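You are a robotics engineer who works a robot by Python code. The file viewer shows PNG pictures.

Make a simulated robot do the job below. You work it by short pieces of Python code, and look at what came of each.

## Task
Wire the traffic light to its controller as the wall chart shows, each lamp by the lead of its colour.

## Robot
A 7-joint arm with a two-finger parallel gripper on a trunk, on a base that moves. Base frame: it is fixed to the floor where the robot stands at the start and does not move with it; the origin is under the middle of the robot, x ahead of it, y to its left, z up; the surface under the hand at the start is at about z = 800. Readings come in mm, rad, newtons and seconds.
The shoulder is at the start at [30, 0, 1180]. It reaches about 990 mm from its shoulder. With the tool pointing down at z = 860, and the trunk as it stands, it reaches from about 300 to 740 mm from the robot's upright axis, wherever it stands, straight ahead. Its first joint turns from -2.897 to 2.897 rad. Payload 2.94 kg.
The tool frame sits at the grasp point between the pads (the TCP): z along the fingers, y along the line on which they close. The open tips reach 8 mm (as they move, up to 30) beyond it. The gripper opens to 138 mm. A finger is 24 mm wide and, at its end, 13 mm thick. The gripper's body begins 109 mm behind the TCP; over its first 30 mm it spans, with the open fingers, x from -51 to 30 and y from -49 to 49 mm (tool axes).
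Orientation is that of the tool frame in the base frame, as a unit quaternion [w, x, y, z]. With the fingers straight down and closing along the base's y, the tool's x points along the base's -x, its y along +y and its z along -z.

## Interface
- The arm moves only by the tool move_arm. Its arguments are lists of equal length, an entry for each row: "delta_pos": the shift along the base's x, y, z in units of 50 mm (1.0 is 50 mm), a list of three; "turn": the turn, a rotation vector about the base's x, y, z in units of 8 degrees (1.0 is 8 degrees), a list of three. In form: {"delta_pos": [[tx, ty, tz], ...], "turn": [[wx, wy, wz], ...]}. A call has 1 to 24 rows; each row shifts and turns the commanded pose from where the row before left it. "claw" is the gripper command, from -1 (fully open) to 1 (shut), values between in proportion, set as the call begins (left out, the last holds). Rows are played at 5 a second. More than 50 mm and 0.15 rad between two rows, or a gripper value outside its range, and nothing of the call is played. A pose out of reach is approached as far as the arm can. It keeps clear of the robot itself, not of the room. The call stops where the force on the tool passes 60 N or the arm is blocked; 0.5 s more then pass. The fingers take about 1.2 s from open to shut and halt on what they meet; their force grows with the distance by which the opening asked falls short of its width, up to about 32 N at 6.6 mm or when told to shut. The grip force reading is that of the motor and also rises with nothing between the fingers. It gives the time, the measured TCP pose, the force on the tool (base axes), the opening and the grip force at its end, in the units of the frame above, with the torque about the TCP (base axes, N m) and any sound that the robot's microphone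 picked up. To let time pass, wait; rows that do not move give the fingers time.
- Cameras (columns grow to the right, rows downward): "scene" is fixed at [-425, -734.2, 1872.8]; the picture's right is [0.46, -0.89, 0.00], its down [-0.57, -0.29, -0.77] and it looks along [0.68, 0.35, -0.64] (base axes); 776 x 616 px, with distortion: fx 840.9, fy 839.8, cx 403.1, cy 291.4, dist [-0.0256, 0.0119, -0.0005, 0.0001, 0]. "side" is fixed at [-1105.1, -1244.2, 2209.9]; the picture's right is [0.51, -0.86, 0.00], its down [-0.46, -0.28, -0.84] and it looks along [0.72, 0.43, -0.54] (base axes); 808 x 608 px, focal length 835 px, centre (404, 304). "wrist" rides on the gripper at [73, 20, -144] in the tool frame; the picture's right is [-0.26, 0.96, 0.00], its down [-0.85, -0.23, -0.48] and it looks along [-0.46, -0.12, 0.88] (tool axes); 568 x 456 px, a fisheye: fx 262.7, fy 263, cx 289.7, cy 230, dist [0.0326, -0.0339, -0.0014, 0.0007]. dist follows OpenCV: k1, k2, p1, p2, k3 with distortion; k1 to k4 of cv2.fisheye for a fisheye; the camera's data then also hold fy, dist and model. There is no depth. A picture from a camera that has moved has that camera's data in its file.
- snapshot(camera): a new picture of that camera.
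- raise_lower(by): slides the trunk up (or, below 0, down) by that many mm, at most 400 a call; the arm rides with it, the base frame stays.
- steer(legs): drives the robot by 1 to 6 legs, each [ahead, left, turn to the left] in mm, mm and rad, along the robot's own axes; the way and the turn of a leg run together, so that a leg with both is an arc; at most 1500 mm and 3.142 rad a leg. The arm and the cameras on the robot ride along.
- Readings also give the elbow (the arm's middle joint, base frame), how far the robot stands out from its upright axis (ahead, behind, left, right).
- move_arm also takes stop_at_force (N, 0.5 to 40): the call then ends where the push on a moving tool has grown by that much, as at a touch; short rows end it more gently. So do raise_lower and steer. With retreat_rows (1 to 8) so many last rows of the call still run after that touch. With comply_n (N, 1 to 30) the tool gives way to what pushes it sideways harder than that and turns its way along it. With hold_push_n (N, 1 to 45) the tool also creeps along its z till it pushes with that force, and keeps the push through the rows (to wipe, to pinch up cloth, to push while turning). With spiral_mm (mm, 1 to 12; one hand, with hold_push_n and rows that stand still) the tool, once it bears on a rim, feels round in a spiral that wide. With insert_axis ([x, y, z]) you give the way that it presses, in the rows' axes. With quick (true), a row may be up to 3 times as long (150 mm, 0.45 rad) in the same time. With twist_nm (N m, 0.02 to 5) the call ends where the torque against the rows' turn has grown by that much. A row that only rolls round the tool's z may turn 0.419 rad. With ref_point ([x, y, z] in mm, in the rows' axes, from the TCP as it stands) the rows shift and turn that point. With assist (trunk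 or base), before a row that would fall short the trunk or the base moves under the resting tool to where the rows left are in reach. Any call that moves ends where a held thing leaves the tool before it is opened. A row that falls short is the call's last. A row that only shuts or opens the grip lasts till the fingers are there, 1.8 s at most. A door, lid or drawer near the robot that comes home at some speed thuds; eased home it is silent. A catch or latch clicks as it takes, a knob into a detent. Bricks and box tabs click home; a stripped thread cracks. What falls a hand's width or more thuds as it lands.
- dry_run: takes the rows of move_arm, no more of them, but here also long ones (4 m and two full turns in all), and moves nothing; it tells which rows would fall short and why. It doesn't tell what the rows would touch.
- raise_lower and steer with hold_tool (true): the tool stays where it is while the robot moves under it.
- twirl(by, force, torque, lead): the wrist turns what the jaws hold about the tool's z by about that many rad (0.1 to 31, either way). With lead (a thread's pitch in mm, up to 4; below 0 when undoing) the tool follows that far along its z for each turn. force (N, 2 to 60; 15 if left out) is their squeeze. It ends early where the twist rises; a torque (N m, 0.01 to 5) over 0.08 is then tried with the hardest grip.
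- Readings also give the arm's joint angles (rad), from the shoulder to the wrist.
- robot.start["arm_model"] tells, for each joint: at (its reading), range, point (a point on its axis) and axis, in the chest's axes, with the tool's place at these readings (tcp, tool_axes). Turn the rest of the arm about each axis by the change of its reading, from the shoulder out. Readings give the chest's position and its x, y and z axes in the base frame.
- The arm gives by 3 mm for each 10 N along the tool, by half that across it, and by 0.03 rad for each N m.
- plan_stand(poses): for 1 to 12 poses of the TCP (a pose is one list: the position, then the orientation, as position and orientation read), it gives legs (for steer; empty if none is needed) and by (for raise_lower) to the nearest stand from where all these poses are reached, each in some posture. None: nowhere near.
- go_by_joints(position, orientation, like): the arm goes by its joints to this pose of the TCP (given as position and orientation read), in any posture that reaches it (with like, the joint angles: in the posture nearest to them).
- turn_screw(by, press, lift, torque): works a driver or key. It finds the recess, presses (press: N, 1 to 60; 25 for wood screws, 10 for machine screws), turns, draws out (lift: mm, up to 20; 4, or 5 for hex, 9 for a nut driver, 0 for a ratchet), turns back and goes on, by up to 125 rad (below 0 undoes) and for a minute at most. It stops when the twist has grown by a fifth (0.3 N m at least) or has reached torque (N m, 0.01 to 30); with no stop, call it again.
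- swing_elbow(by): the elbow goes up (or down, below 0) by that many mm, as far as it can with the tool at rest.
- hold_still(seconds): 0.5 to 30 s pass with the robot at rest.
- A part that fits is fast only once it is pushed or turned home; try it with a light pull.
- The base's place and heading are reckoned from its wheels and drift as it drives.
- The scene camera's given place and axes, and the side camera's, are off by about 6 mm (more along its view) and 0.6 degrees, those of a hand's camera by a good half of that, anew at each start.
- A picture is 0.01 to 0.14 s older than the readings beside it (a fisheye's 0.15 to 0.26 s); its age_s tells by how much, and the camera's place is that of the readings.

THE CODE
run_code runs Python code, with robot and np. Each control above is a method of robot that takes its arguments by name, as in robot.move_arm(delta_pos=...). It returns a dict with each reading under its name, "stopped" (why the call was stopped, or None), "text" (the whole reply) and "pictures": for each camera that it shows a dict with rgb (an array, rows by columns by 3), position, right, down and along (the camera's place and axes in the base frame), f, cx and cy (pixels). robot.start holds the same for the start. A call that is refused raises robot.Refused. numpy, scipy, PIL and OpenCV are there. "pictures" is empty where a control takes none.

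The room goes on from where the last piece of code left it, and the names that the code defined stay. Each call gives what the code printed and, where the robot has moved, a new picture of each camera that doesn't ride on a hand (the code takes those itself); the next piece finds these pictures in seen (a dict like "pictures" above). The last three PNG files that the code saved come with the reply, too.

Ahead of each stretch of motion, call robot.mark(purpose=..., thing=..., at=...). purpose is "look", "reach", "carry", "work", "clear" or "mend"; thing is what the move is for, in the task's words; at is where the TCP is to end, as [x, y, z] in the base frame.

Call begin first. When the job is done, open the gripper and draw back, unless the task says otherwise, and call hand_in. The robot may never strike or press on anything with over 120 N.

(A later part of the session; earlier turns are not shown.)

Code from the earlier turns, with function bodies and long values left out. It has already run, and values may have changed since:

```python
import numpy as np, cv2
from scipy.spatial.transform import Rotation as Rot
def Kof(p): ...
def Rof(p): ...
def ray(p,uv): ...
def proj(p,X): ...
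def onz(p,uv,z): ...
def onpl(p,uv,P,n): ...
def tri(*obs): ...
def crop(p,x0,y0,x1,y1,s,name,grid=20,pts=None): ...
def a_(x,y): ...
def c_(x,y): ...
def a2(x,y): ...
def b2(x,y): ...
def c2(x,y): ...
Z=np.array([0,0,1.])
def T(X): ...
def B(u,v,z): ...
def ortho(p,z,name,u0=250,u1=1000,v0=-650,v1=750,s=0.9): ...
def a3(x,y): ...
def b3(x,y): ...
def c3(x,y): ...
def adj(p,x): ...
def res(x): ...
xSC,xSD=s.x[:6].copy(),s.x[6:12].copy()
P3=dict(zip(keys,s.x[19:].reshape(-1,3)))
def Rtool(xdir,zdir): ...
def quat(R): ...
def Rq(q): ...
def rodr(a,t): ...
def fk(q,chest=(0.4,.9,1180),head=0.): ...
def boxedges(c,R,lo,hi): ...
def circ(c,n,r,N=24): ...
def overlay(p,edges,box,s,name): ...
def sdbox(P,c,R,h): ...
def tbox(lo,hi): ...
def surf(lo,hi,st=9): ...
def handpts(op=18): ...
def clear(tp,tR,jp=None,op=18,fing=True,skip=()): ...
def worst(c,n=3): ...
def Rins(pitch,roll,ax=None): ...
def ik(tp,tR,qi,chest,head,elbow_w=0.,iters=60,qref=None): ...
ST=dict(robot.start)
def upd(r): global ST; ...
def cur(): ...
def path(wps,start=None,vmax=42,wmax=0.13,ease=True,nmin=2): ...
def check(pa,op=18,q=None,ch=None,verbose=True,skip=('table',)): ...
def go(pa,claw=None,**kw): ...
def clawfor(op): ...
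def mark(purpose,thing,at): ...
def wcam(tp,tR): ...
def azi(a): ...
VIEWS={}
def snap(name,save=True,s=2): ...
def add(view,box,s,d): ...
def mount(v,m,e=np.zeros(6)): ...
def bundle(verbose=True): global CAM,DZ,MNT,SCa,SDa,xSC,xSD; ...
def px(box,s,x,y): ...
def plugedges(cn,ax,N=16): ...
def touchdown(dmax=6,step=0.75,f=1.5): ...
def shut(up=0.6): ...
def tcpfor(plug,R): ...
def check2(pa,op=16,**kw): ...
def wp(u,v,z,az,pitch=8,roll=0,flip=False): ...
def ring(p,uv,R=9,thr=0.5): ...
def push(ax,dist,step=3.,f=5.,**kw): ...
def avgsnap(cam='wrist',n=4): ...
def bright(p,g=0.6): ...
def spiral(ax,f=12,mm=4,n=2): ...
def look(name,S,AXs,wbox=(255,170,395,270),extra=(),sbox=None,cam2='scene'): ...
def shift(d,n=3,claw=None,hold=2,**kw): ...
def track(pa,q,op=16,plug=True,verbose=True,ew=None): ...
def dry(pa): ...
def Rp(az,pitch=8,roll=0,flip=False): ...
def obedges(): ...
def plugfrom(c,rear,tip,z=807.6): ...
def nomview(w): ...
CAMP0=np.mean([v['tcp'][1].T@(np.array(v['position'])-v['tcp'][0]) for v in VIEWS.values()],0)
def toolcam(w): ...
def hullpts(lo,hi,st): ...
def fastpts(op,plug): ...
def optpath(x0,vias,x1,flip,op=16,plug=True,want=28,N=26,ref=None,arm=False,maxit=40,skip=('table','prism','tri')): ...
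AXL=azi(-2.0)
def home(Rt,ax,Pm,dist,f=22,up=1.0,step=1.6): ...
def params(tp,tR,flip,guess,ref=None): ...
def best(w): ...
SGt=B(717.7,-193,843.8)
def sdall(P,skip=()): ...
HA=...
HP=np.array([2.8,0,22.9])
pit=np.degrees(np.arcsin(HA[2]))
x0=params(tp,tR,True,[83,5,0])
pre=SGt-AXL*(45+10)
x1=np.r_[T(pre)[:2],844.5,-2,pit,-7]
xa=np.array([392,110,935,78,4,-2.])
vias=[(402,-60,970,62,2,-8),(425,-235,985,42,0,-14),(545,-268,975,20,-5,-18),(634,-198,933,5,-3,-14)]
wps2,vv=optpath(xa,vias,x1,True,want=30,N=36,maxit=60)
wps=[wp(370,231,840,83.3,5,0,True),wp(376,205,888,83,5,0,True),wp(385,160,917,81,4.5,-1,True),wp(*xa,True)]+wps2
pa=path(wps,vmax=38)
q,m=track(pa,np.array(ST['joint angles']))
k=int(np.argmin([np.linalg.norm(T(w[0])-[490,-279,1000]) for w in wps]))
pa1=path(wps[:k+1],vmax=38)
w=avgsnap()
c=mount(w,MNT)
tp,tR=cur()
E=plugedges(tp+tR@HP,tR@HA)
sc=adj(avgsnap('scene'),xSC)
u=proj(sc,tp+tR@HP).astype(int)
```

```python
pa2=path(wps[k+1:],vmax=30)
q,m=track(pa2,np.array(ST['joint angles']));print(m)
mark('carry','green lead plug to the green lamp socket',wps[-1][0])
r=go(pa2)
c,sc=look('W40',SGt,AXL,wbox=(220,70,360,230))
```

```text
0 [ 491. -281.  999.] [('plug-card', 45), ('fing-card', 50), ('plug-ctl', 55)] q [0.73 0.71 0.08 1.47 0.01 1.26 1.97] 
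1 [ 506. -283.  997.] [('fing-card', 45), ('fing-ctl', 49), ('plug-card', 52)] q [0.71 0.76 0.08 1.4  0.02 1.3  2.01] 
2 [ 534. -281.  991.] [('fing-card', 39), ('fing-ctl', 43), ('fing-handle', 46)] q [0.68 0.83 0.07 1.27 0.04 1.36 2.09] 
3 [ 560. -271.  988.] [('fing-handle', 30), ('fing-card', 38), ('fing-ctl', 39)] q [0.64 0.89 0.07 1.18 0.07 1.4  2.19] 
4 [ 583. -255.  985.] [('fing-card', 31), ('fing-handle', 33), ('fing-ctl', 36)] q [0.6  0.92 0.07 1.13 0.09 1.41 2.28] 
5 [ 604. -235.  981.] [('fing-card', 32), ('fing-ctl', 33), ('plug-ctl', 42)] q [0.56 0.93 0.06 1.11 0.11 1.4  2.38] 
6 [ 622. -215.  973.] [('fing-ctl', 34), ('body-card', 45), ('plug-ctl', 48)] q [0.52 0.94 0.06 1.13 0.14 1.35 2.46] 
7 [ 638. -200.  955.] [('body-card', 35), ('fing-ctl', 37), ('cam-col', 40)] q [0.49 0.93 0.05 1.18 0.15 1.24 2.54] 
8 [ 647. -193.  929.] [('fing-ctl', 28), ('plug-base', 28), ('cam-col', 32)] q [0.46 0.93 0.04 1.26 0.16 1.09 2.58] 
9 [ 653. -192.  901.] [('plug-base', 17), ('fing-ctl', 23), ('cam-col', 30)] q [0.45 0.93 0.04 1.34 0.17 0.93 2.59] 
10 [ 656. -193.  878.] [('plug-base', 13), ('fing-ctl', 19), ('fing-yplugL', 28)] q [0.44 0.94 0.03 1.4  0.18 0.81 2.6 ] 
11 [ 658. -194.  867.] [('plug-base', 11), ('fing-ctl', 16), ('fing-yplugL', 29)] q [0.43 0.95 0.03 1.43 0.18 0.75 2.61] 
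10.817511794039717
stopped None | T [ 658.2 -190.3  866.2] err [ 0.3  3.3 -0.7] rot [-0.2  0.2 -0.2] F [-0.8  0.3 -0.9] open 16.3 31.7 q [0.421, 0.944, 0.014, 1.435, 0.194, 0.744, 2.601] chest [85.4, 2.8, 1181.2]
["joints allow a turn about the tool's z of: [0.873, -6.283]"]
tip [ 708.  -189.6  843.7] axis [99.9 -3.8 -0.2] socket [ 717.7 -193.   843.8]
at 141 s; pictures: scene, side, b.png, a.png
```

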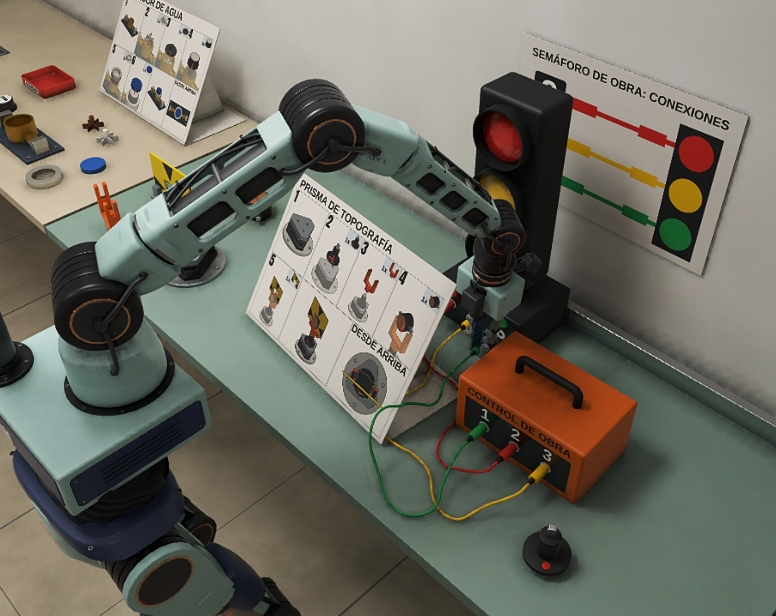

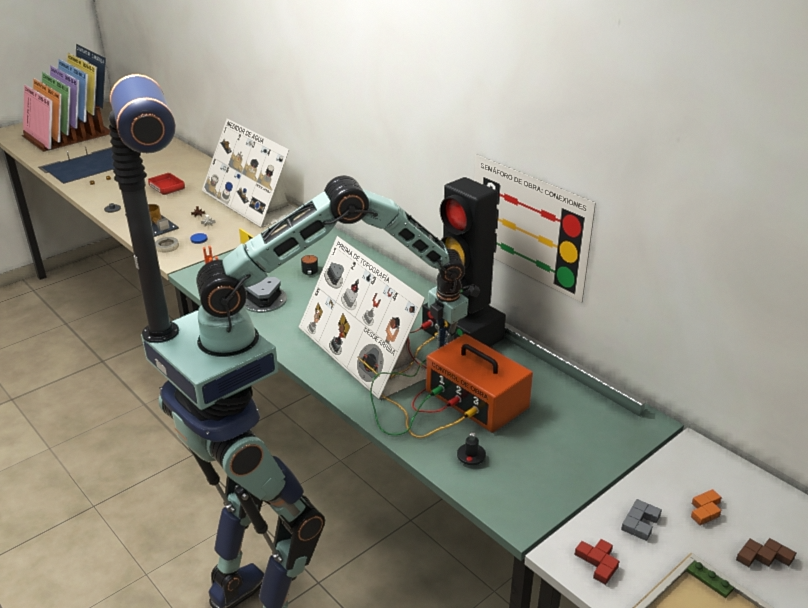

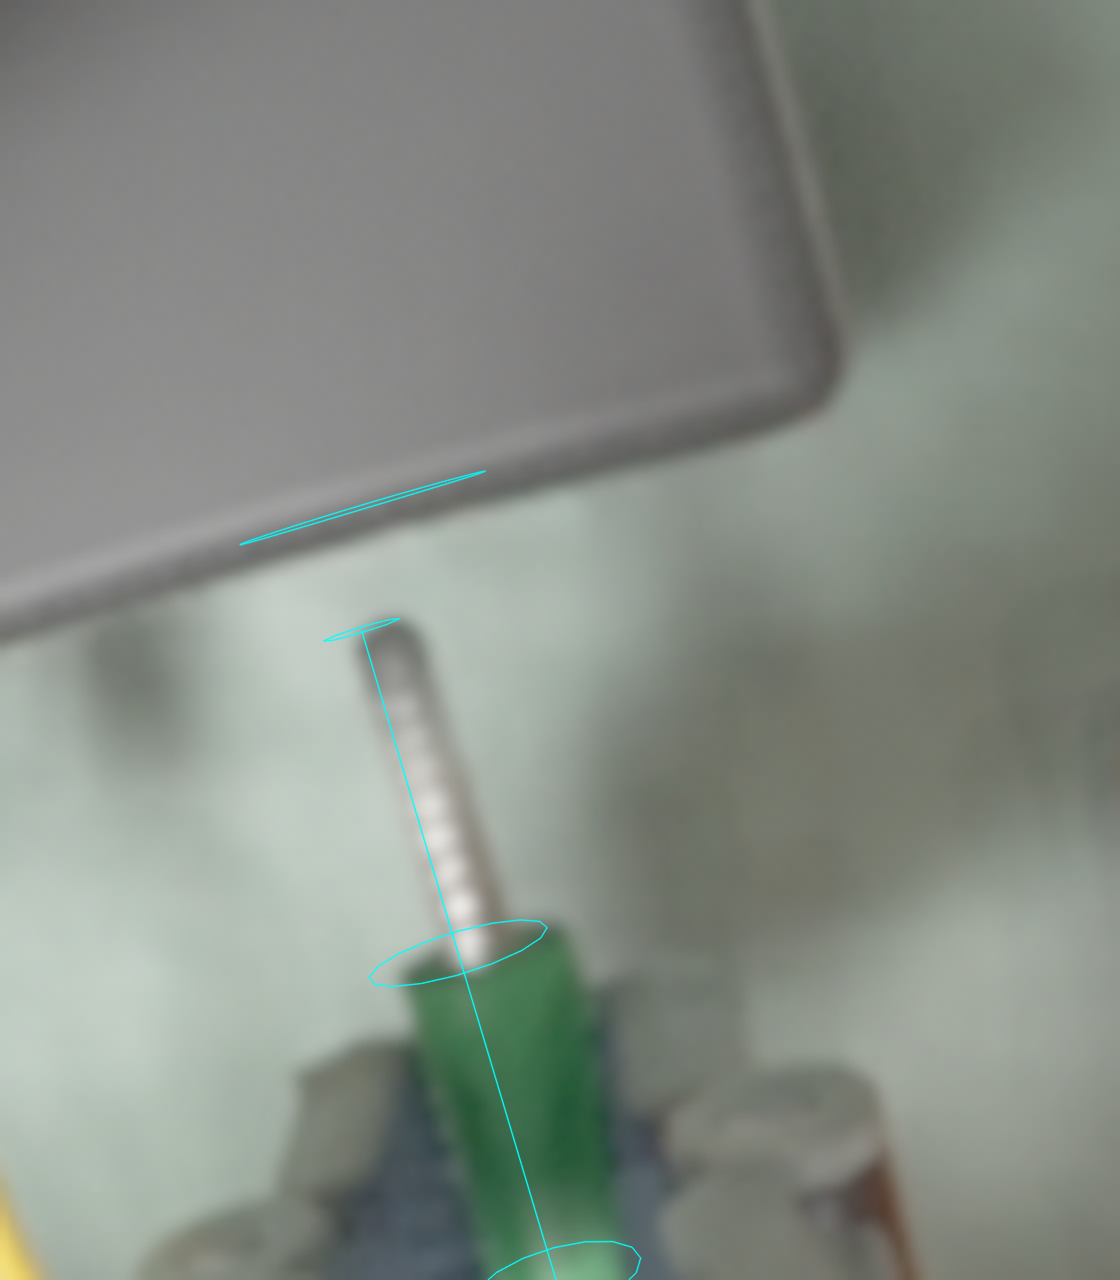

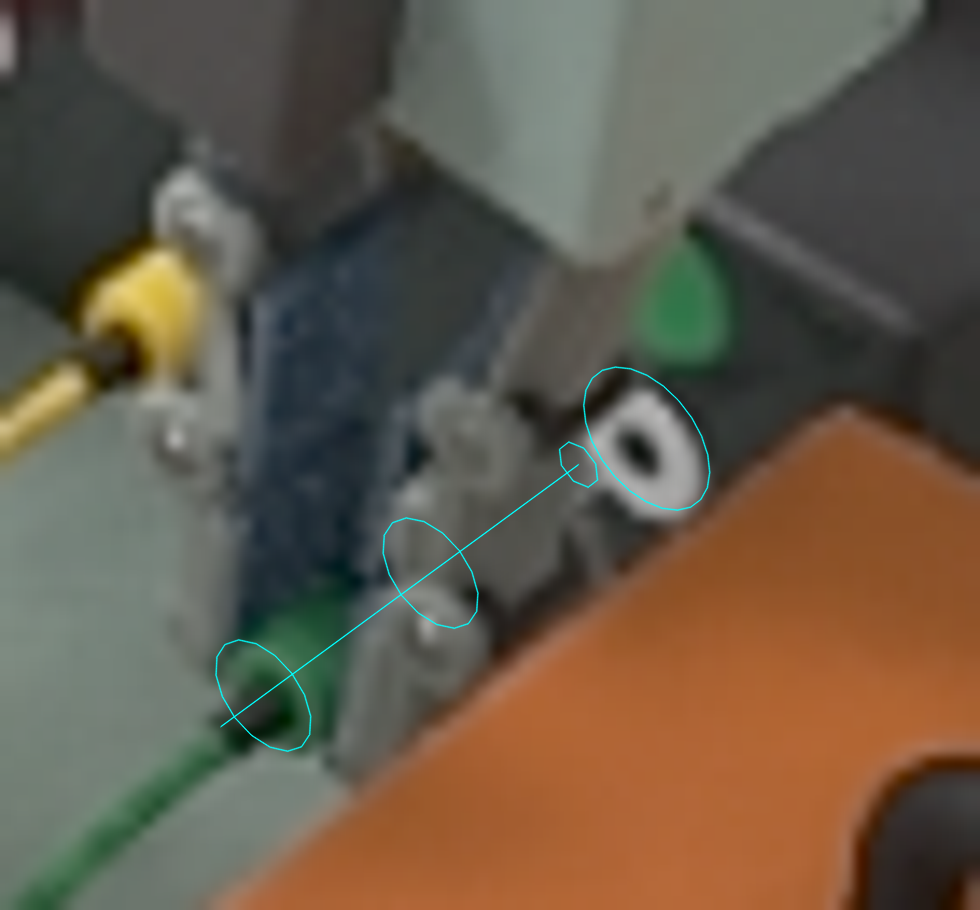

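```python
w=VIEWS['W40']
a,Ra=cur();b,Rb=nomview(w);print(T(a),T(b),np.degrees(Rot.from_matrix(Ra@Rb.T).as_rotvec()))
c=mount(w,MNT)
overlay(bright(c,.5),[],(100,60,380,280),5,'b.png')
print({k:T(v) for k,v in P3.items()})
```

```text
[ 658.2 -190.3  866.2] [ 657.9 -192.2  867.5] [-0.  -0.1  0.1]
{'card_bl_R': array([ 409.5, -190.4,  802.4]), 'card_top_R': array([ 559.6, -210.5, 1062.6]), 'box_top_FL': array([ 529.5, -248.7,  912.5]), 'box_top_FR': array([ 528.2, -485.2,  914.1]), 'box_top_BL': array([ 676.5, -249.1,  911.8]), 'box_top_BR': array([ 674.7, -485.3,  912. ]), 'box_bot_FL': array([ 528.9, -249.2,  801.1]), 'box_bot_FR': array([ 528.9, -485.1,  799.8]), 's1': array([ 527. , -308.1,  841.4]), 's2': array([ 526.6, -368.1,  841.1]), 's3': array([ 526.8, -428.1,  841.5]), 'dotR': array([721.9, -74. , 872.2]), 'dotY': array([ 719. , -133.3,  871.4]), 'dotG': array([ 716.3, -193.5,  871.9]), 'sR': array([722.8, -71.6, 839.6]), 'sY': array([ 719.9, -132.4,  841.2]), 'base_top_FR': array([ 718.4, -230.1,  886. ]), 'base_top_BR': array([ 861.2, -236.8,  886.3]), 'base_top_FL': array([725.4, -35.8, 885.3]), 'gtip': array([ 349.2, -333. ,  806.2]), 'gbody': array([ 351.1, -287.4,  807.3]), 'ybody': array([844.5,  58.3, 808.1]), 'card_bl_L': array([463. , 225.3, 802.6]), 'gbody2': array([372.6, 322.4, 808.1]), 'gtip2': array([375.1, 364.8, 806. ]), 'ybody2': array([865. , 669.3, 808.2]), 'rbody2': array([909.6, 628. , 808.3]), 'hole1': array([469.8, 452. , 853.1]), 'hole2': array([507.1, 426.6, 854.5]), 'hole3': array([467.6, 405.7, 854.1]), 'tabcorner': array([955.7, 757.1, 799.2]), 'ytop1': array([595.6, 713.3, 903.9]), 'chartTL': array([ 949.4,  -19.8, 1288.5]), 'chartTR': array([ 931.7, -439.3, 1288.1]), 'chartBR': array([ 932. , -439.7,  987.9]), 'chR': array([ 935.1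, -376. , 1197. ]), 'chY': array([ 934. , -376.7, 1119.5]), 'chG': array([ 935. , -376. , 1040.5]), 'numTL': array([ 952.2,  -49.8, 1224.8]), 'colFR': array([ 759.4, -197.1, 1270.1]), 'colFL': array([ 770.9,  -70.8, 1264.3]), 'colBL': array([ 839.7,  -79.7, 1270.8]), 'ytip': array([843.3,  13.6, 807.8]), 'rbody': array([904.4,  18.4, 807.3]), 'base_bot_FL': array([724.6, -36.4, 799.5]), 'foot_BR': array([ 600.6, -215.8,  799.1]), 'sG': array([ 716.1, -193.4,  843.1]), 'card_top_L': array([ 613.7,  206.8, 1061.4])}
at 141 s; pictures: b.png
```

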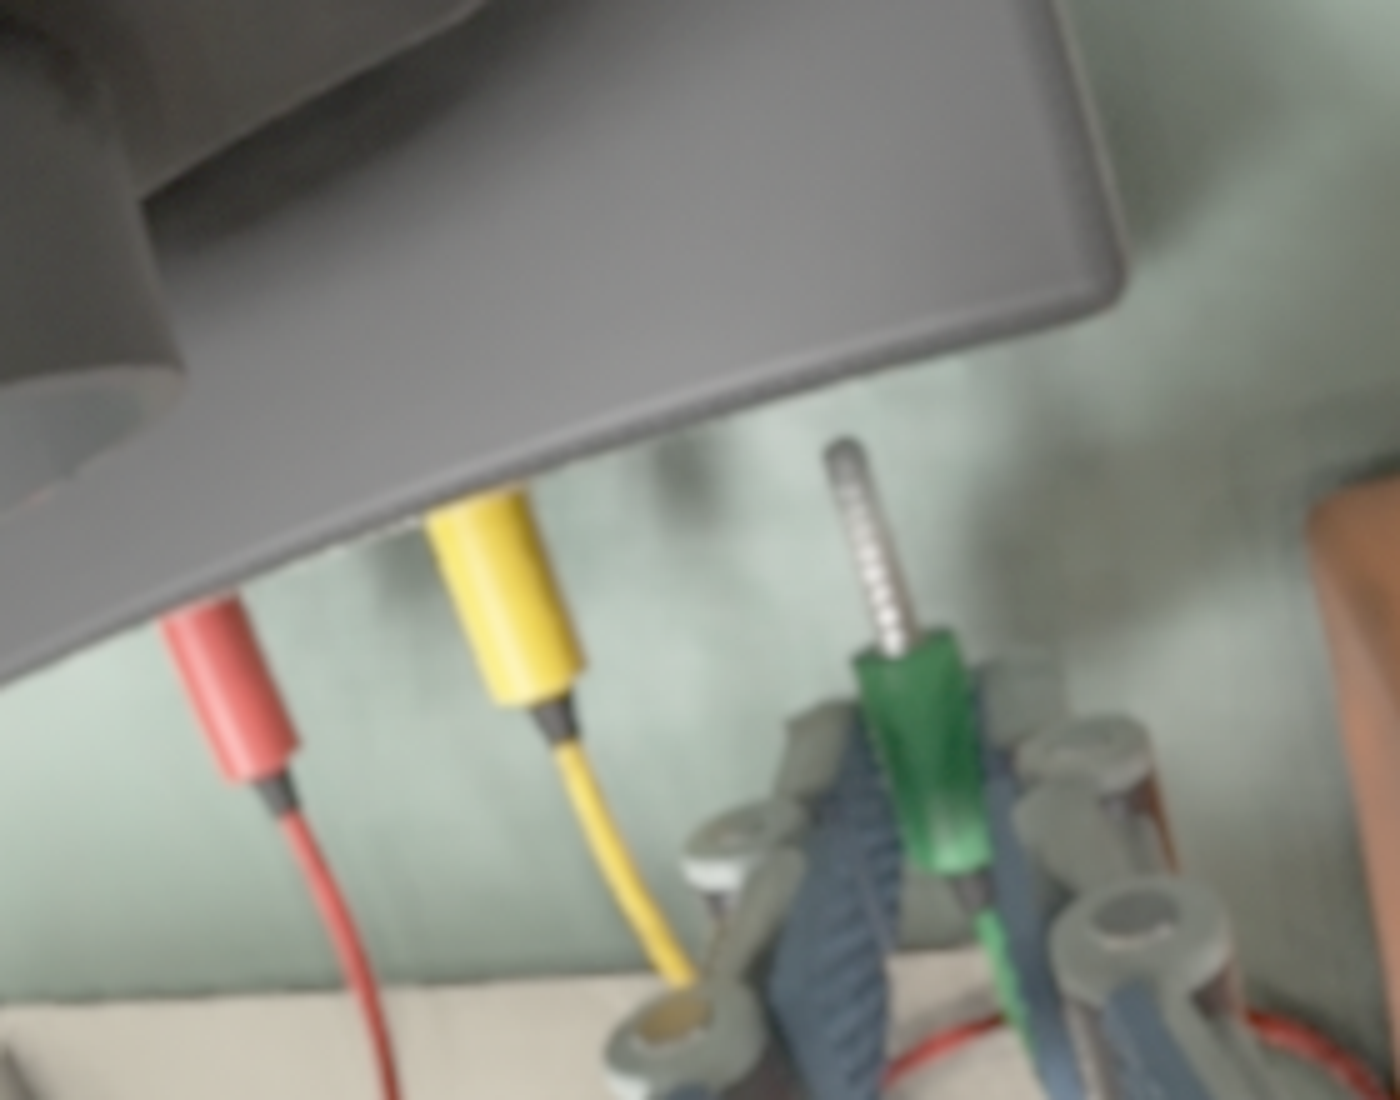

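```python
from scipy.ndimage import map_coordinates
box=(100,60,380,280)
tp,tR=best(w)
ct=toolcam(w)
cw=dict(ct);cw['position']=tp+tR@np.array(ct['position']);cw['right'],cw['down'],cw['along']=[tR@np.array(ct[k]) for k in('right','down','along')]
img=w['rgb'].astype(float)
def prof(Pc,lat,half=16):
    s=np.linspace(-half,half,129);uv=proj(cw,Pc+s[:,None]*lat)
    return s,np.stack([map_coordinates(img[...,k],[uv[:,1],uv[:,0]],order=1) for k in range(3)],1)
lat=np.cross(Z,AXL)
def edges(s,f):
    bg=(np.median(f[:12])+np.median(f[-12:]))/2
    out=[]
    mid=len(s)//2
    L=f[:mid];Rr=f[mid:]
    g=np.gradient(f,s);i=np.argmax(g[:mid]);j=mid+np.argmin(g[mid:])
    def cen(i,sg):
        sl=slice(max(i-8,0),i+9);ww=np.maximum(sg*g[sl],0);return (s[sl]*ww).sum()/ww.sum()
    return cen(i,1),cen(j,-1)
for z in (840,843,846):
    res={}
    for nm,p0,p1,fn in [('Y',(475,505),(537,683),lambda c:(c[:,0]+c[:,1])/2-c[:,2]),('R',(199,607),(260,765),lambda c:c[:,0]-c[:,1])]:
        A=onz(cw,px(box,5,*p0),z);Bq=onz(cw,px(box,5,*p1),z);cs=[]
        for t in (.2,.35,.5,.65,.8):
            Pc=A+(Bq-A)*t;s,cc=prof(Pc,lat);e=edges(s,fn(cc));cs.append(np.r_[T(Pc+lat*(e[0]+e[1])/2),e[1]-e[0]])
        cs=np.array(cs);res[nm]=cs
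        print(z,nm,cs.mean(0).round(2),'slope',np.degrees(np.polyfit(cs[:,0],cs[:,1],1)[0]).round(1),'rear',T(Bq))
    d=(res['R'].mean(0)-res['Y'].mean(0))[:3]@T(lat);print(' spacing',d)
    print(' pin tip',T(onz(cw,px(box,5,843,440),z)),'body front',T(onz(cw,px(box,5,903,645),z)),'rear',T(onz(cw,px(box,5,955,860),z)))
print('model tip',T(tp+tR@(HP+45*HA)))
E=plugedges(tp+tR@HP,tR@HA)+circ(SGt,AXL,10.5)
overlay(bright(cw,.5),E,(220,100,340,250),8,'b.png')
```

```text
840 Y [ 702.3 -132.2  840.    14.6] slope -0.8 rear [ 688.  -132.7  840. ]
840 R [705.  -75.1 840.   20. ] slope -1.3 rear [690.3 -74.2 840. ]
 spacing 57.08968619710121
 pin tip [ 707.6 -190.2  840. ] body front [ 677.7 -189.   840. ] rear [ 644.  -186.1  840. ]
843 Y [ 702.6 -133.9  843.    14.3] slope -1.1 rear [ 688.5 -134.4  843. ]
843 R [705.2 -77.8 843.   19.8] slope -1.3 rear [690.8 -76.9 843. ]
 spacing 56.09607077211085
 pin tip [ 707.8 -191.   843. ] body front [ 678.4 -189.8  843. ] rear [ 645.2 -186.9  843. ]
846 Y [ 702.9 -135.6  846.    14.1] slope -0.9 rear [ 689.  -136.2  846. ]
846 R [705.5 -80.5 846.   19.4] slope -1.4 rear [691.3 -79.6 846. ]
 spacing 55.14281625671521
 pin tip [ 708.  -191.7  846. ] body front [ 679.1 -190.6  846. ] rear [ 646.5 -187.7  846. ]
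model tip [ 707.8 -190.6  844.3]
at 141 s; pictures: b.png
```

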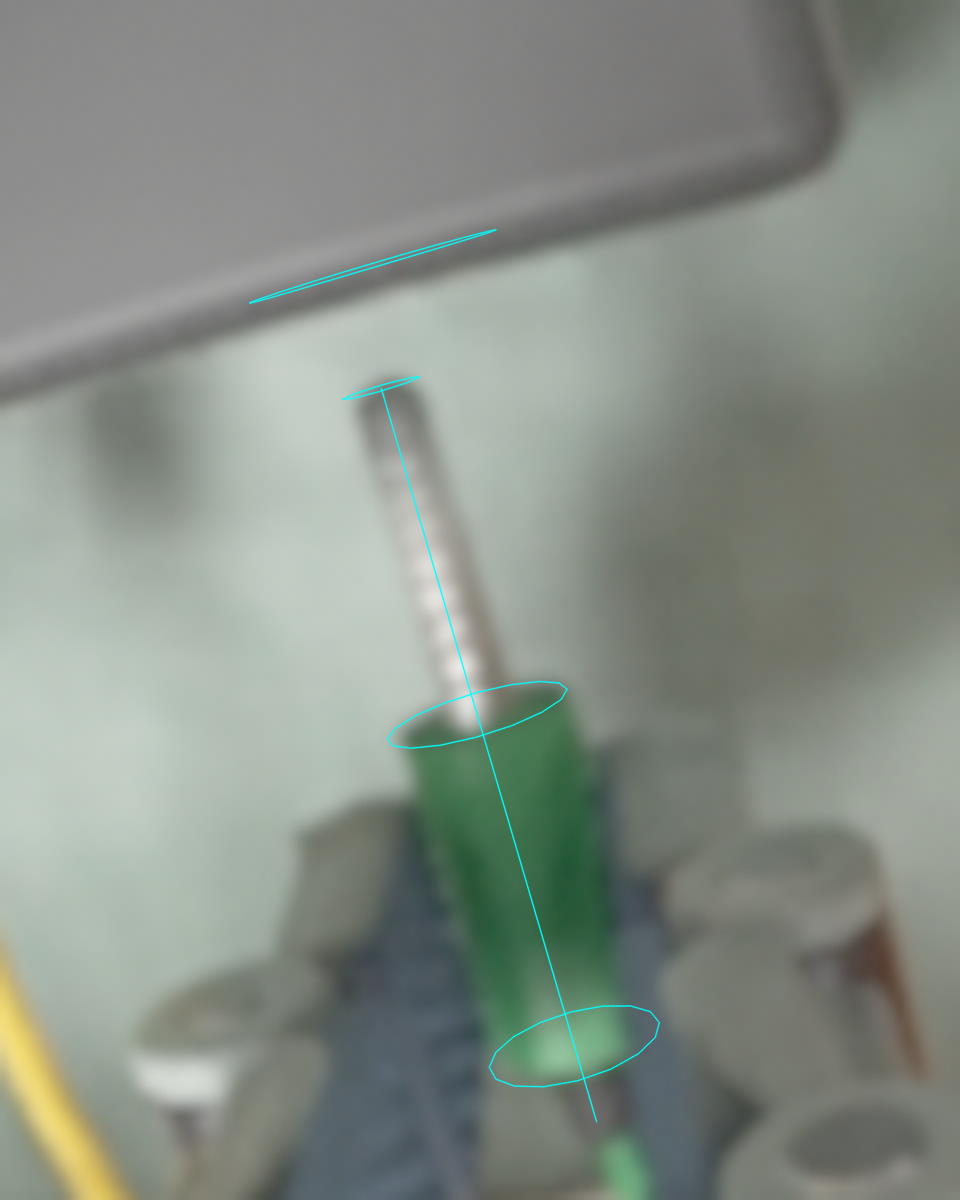

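```python
def tube(S,ax,r=8,l0=0,l1=-31):
    E=circ(S+ax*l0,ax,r)+circ(S+ax*l1,ax,r)+[(S+ax*l0,S+ax*(l1-15))]
    d=S-np.array(cw['position']);n=np.cross(ax,d);n/=np.linalg.norm(n)
    return E+[(S+ax*l0+n*r*s,S+ax*l1+n*r*s) for s in(1,-1)]
SY=SGt+lat*60;SR=SGt+lat*120
overlay(bright(cw,.5),tube(SY,AXL)+tube(SR,AXL),(120,140,240,235),10,'b.png')
import matplotlib
```

```text
Traceback (most recent call last):
  File "code94", line 7, in <module>
    import matplotlib
ModuleNotFoundError: No module named 'matplotlib'
at 141 s; pictures: b.png
```

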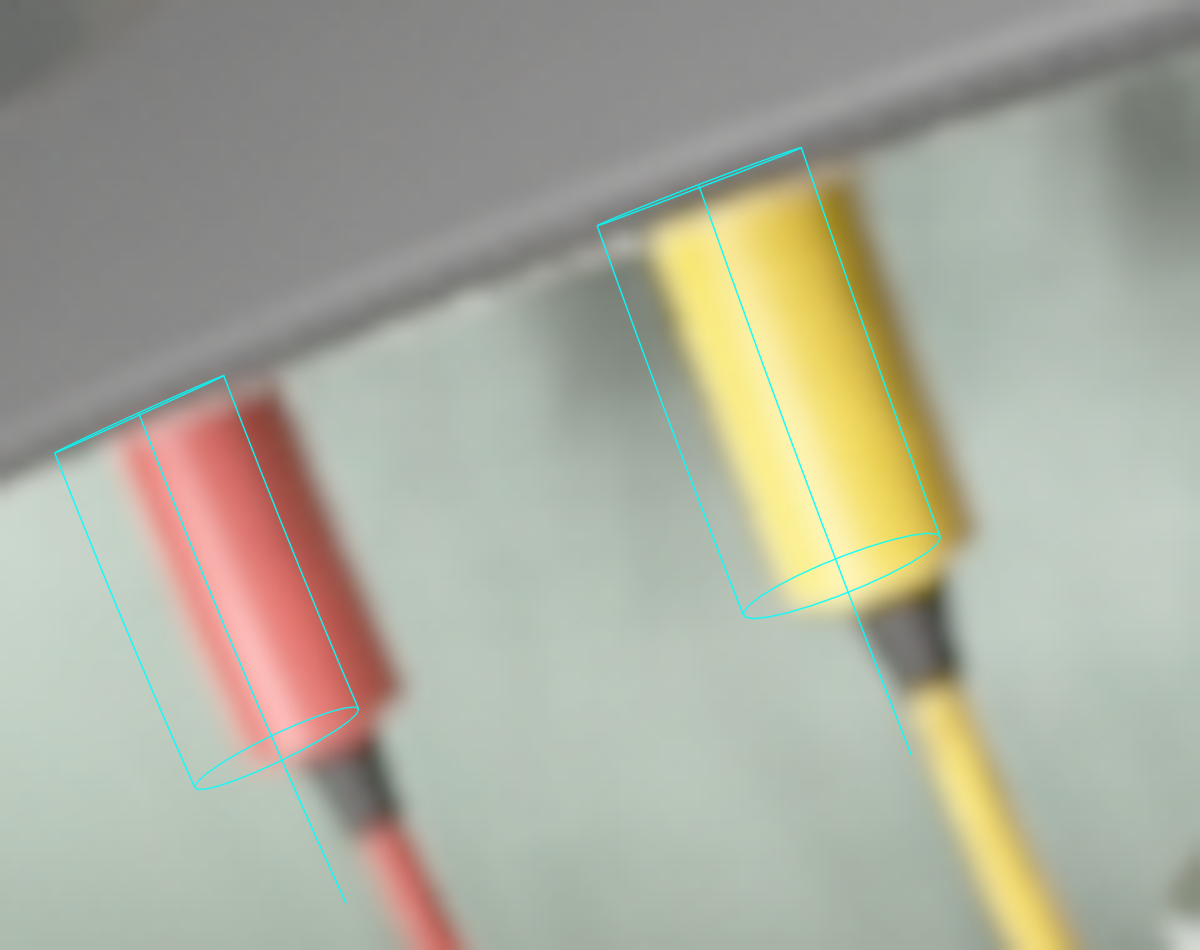

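```python
print('cam',T(cw['position']))
box2=(120,140,240,235)
# silhouette points read from the enlarged picture
Yl=[(655,262),(785,590)];Yr=[(858,180),(972,530)];Rl=[(122,455),(258,755)];Rr=[(278,395),(402,685)]
for z in (838,840,842,844):
    o=[]
    for L,R_ in((Yl,Yr),(Rl,Rr)):
        cs=[]
        for a_,b_ in zip(L,R_):
            o1,d1=ray(cw,px(box2,10,*a_));o2,d2=ray(cw,px(box2,10,*b_));d1=d1/np.linalg.norm(d1);d2=d2/np.linalg.norm(d2)
            d=d1+d2;P_=o1+d*(z-o1[2])/d[2];cs.append(np.r_[P_,np.linalg.norm(P_-o1)*np.arccos(d1@d2)])
        cs=np.array(cs);o.append(cs)
    print(z,'Y lat',(o[0][:,:3]-SGt)@lat,'R lat',(o[1][:,:3]-SGt)@lat,'diam',o[0][:,3],o[1][:,3],'ax',(o[0][:,:3]-SGt)@AXL,(o[1][:,:3]-SGt)@AXL)
bx=(220,100,340,250)
for p_ in[(843,120),(830,60),(818,10)]:
    P_=onz(cw,px(bx,8,*p_),883);print('right edge lat',(P_-SGt)@lat,(P_-SGt)@AXL)
for p_ in[(20,395),(400,287),(740,200)]:
    P_=onz(cw,px(bx,8,*p_),883);print('front edge',(P_-SGt)@lat,(P_-SGt)@AXL)
tip=onz(cw,px(bx,8,388,385),844.3);print('tip',(tip-SGt)@lat,(tip-SGt)@AXL)
sc=adj(avgsnap('scene'),xSC)
u=proj(sc,SGt).astype(int);sb=(u[0]-45,u[1]-30,u[0]+25,u[1]+35)
o,d=ray(sc,px(sb,14,637,452))
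for z in(838,840,842,844):
    P_=o+d*(z-o[2])/d[2];print('scene ring',z,(P_-SGt)@lat,(P_-SGt)@AXL)
o,d=ray(sc,px(sb,14,255,715));rear=tp+tR@(HP-HA*22)
for z in(840,842,844):
    P_=o+d*(z-o[2])/d[2];print('scene tail',z,(P_-SGt)@lat,(P_-SGt)@AXL,'model',(rear-SGt)@lat,(rear-SGt)@AXL,rear[2])
```

```text
cam [ 719.2 -233.7 1015.1]
838 Y lat [59.7 59.8] R lat [119.1 118. ] diam [16.5 15.2] [14.7 14.3] ax [ -4.1 -31.8] [ -3.1 -31.3]
840 Y lat [58.5 58.7] R lat [117.3 116.3] diam [16.3 15. ] [14.5 14.1] ax [ -4.  -31.5] [ -3.1 -30.9]
842 Y lat [57.4 57.5] R lat [115.5 114.5] diam [16.1 14.9] [14.3 14. ] ax [ -3.9 -31.1] [ -3.  -30.5]
844 Y lat [56.3 56.4] R lat [113.6 112.7] diam [15.9 14.7] [14.2 13.8] ax [ -3.9 -30.7] [ -2.9 -30.1]
right edge lat -39.95496241872493 1.8959089792871116
right edge lat -40.11677258582627 5.673163671633851
right edge lat -40.19610948927384 8.838555608483178
front edge 16.17172099144622 -0.5710523780096751
front edge -10.66051828710406 -1.1924859532865701
front edge -32.63039205568254 -1.4168167316604081
tip 1.4363398588735574 -9.928442336199591
scene ring 838 2.8444675978544467 2.2990284755448887
scene ring 840 1.564388103887725 0.5298060035592469
scene ring 842 0.2843086099211399 -1.2394164684259612
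scene ring 844 -0.9957708840454594 -3.0086389404114033
scene tail 840 4.055823307639281 -71.13649593290086 model 2.410157002809419 -76.97021530012454 844.4866732278026
scene tail 842 2.770926969020904 -72.76716154309106 model 2.410157002809419 -76.97021530012454 844.4866732278026
scene tail 844 1.4860306304024318 -74.397827153281 model 2.410157002809419 -76.97021530012454 844.4866732278026
at 141 s; pictures: none, as the robot has not moved
```

```python
E=[]
c0=SGt+AXL*0
def bp(a,l,z): return np.r_[(SGt+AXL*a+lat*l)[:2],z]
for z in(884,):
    E+=[(bp(0,-40,z),bp(0,60,z)),(bp(0,60,z),bp(0,160,z)),(bp(0,160,z),bp(60,160,z)),(bp(0,-40,z),bp(60,-40,z))]
E+=[(P3['box_top_BL'],P3['box_top_FL']),(P3['box_top_BL'],P3['box_top_BR'])]
overlay(bright(cw,.5),E,(0,0,568,456),3,'b.png')
sd=adj(avgsnap('side'),xSD);u=proj(sd,SGt).astype(int)
overlay(bright(sd),plugedges(tp+tR@HP,tR@HA)+circ(SGt,AXL,10.5)+tube(SY,AXL),(u[0]-45,u[1]-30,u[0]+25,u[1]+35),14,'a.png')
print(MNT,CAMP0)
```

```text
[ 2.5  2.9 -1.7 -0.  -0.   0. ] [  72.4   19.3 -144.6]
at 141 s; pictures: b.png, a.png
```

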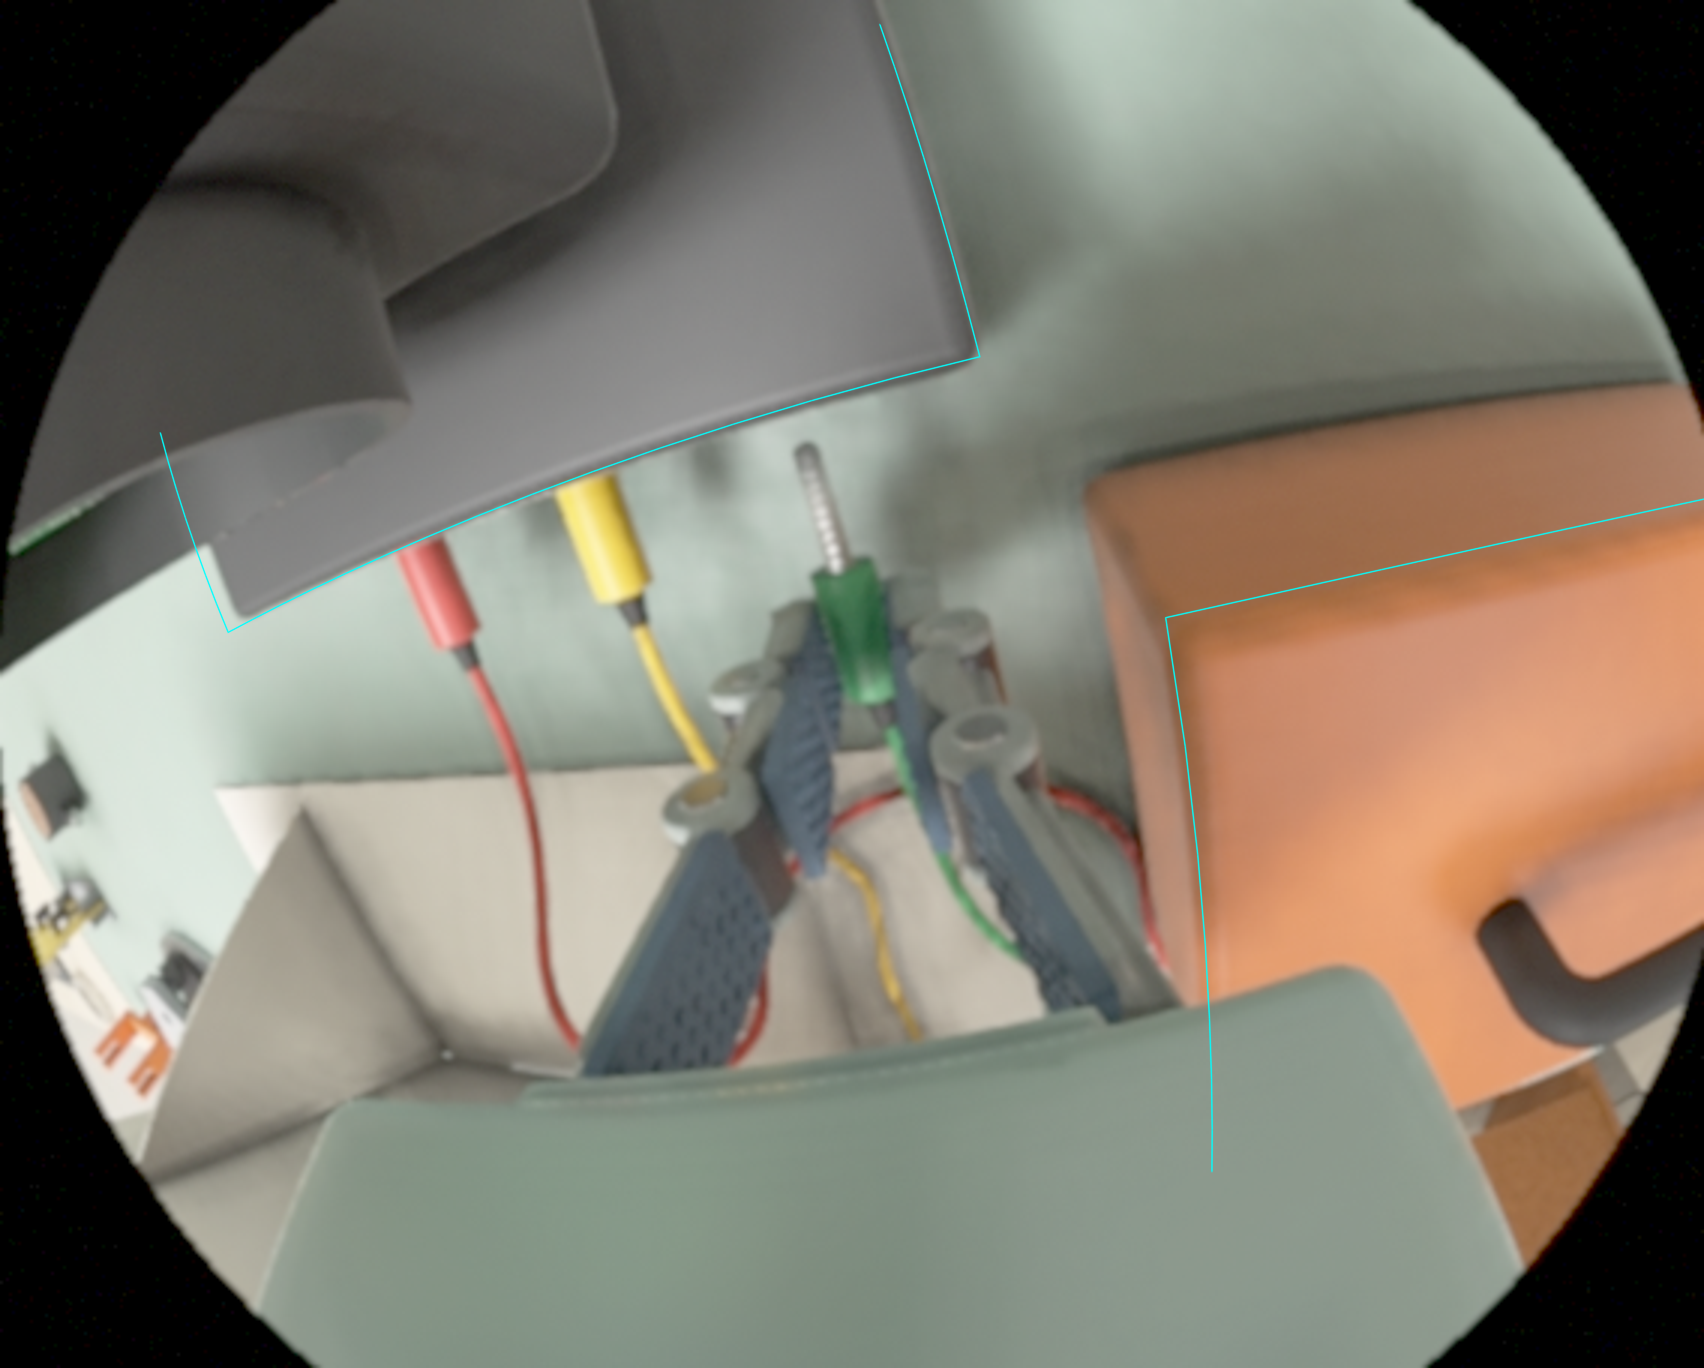

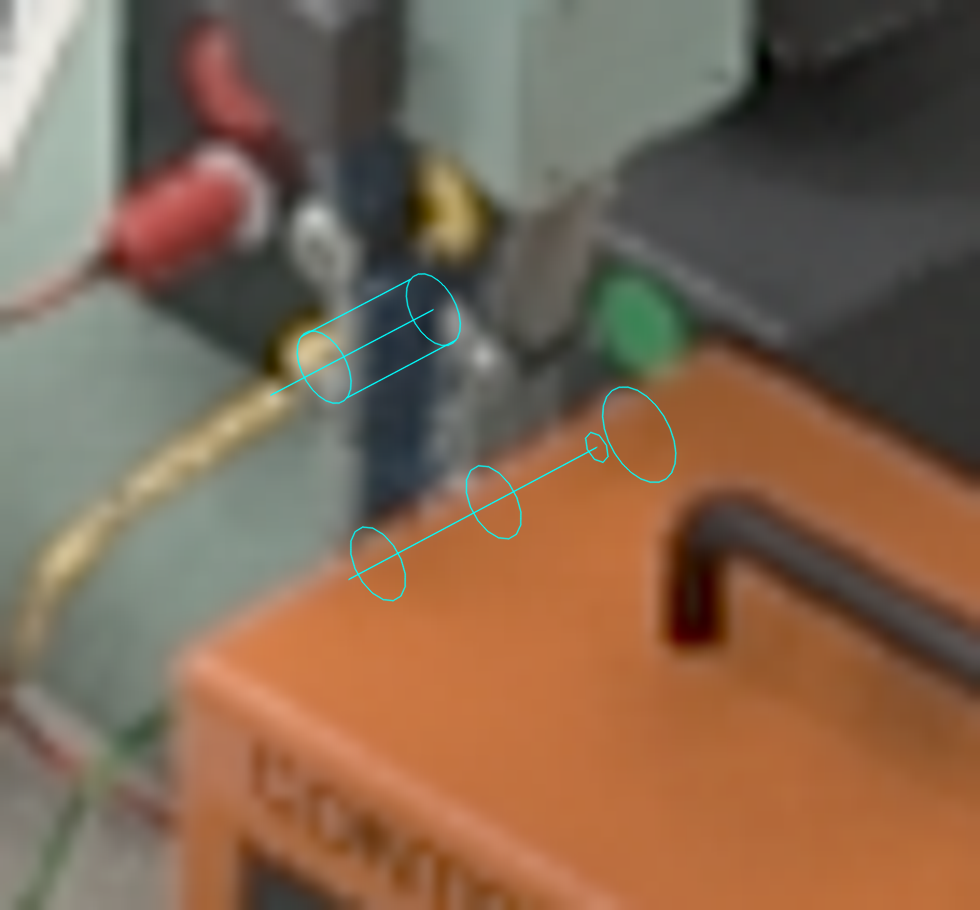

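```python
tp,tR=cur()
corr=-2.3*lat-1.3*Z
mark('work','green lead plug into the green lamp socket',tp+corr+AXL*37)
dp=[((corr/2+AXL*1.8)/50).tolist()]*2+[(AXL*2.5/50).tolist()]*8
r=upd(robot.move_arm(delta_pos=dp,turn=[[0,0,0]]*10,stop_at_force=6));tp,tR=cur()
print(r['stopped'],'| tip',T(tp+tR@(HP+HA*45)),'F',T(r['force']),'Tq',r['torque'],'open',r['opening'],[l for l in r['text'].split('\n') if l.startswith('heard')])
c,sc=look('W41',SGt,AXL,wbox=(220,70,360,230))
```

```text
stopped in row 7: the force on the tool changed by as much as was asked; the commanded pose now lies on the row's line, as far along as the tool got | tip [ 716.3 -193.2  845.2] F [-1.5  1.6  0.7] Tq [-0.02, -0.02, 0.02] open 16.3 []
tip [ 716.3 -193.2  845.2] axis [99.9 -3.6 -0.3] socket [ 717.7 -193.   843.8]
at 143 s; pictures: scene, side, b.png, a.png
```

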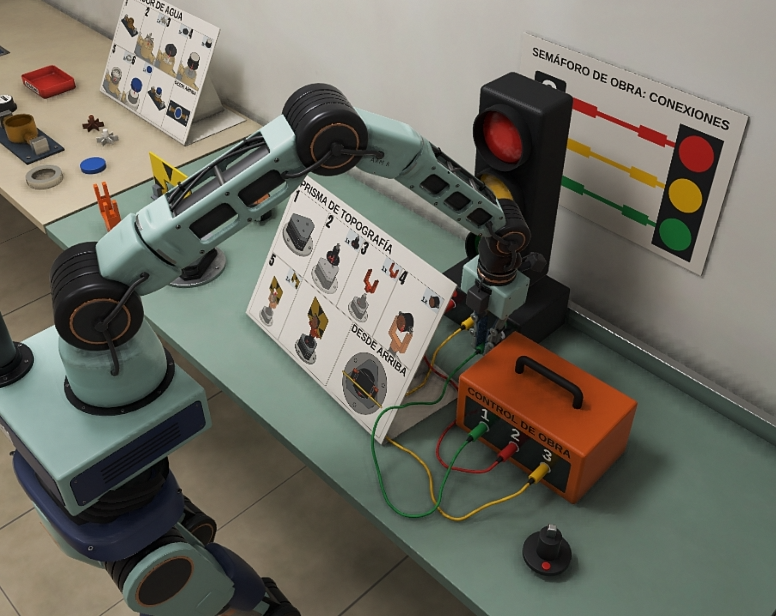

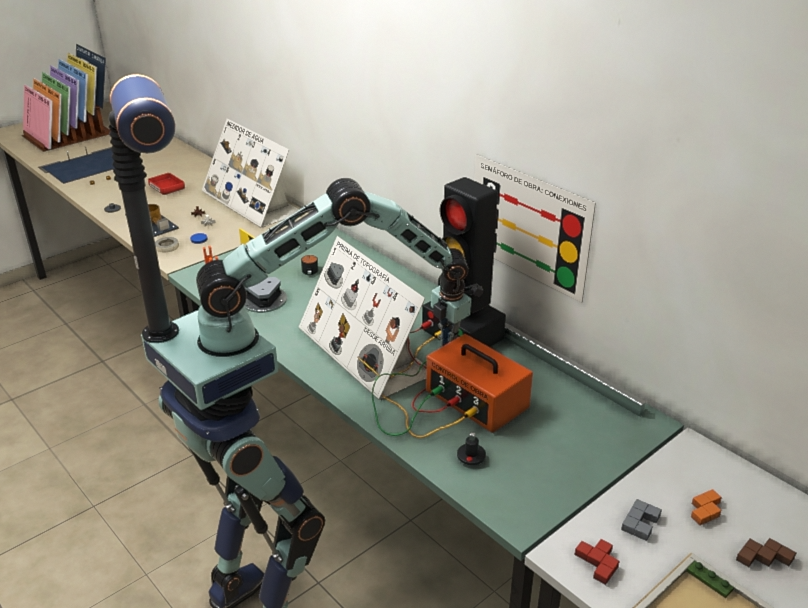

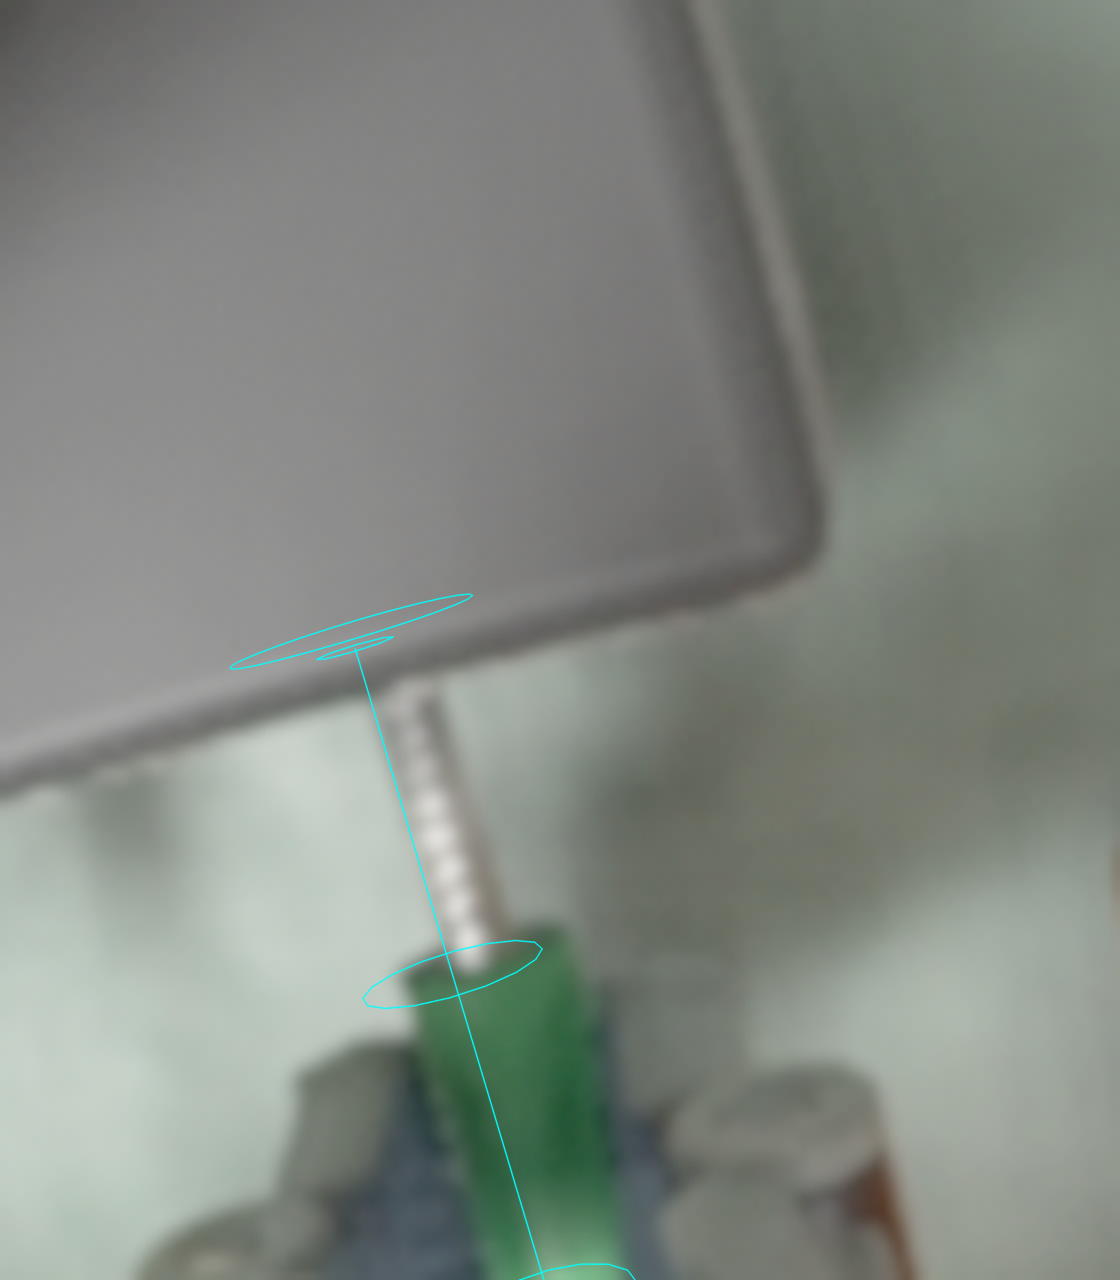

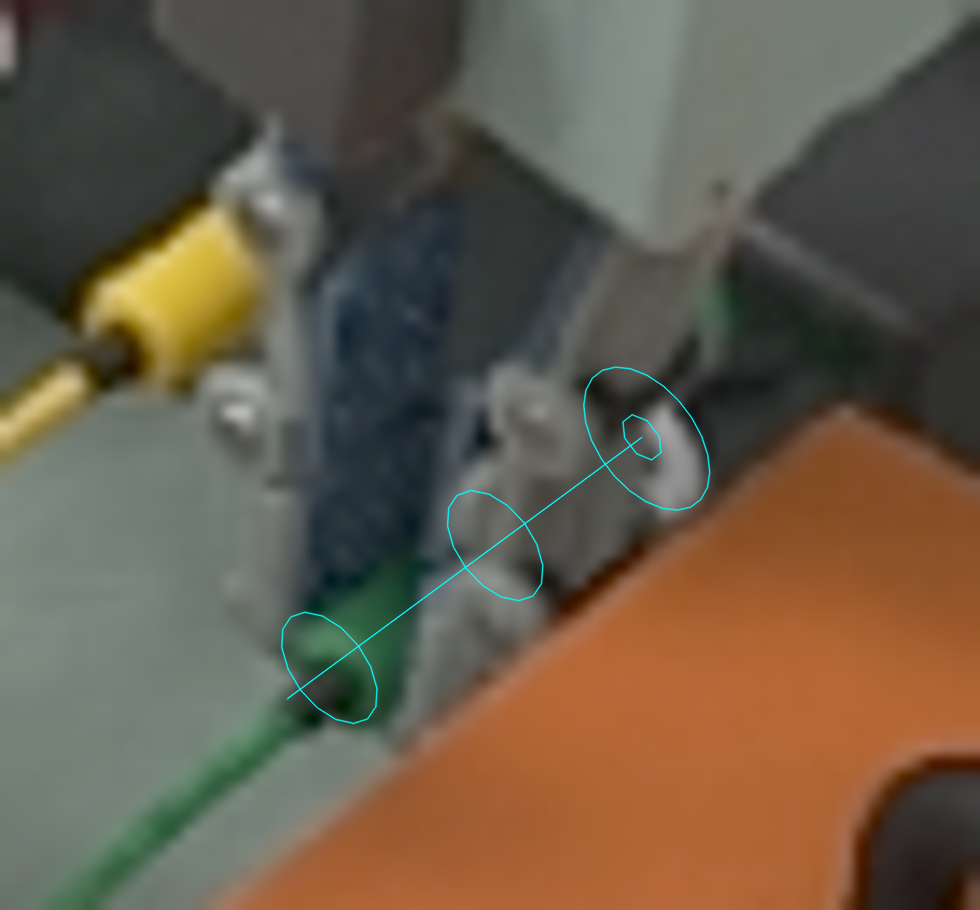

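```python
mark('work','green lead plug into the green lamp socket',cur()[0]+AXL*28)
r=spiral(AXL,20,4)
c,sc=look('W42',SGt,AXL,wbox=(180,100,360,240))
```

```text
['mean force: [-7.32, 3.39, 2.01]', "joints allow a turn about the tool's z of: [0.698, -6.283]", 'the tool went since the first touch: [19.7, -5.9, 2.1]', 'stopped in row 2: it sank and bears again, or is held from two sides; the commanded pose is now the measured one']
clock 146.4 tip [ 736.5 -194.1  843.1] F [-5.   2.2  2.2] Tq [-0.05, -0.15, 0.0] open 16.3
tip [ 736.5 -194.1  843.1] axis [99.9 -2.9 -3.8] socket [ 717.7 -193.   843.8]
at 146 s; pictures: scene, side, b.png, a.png
```

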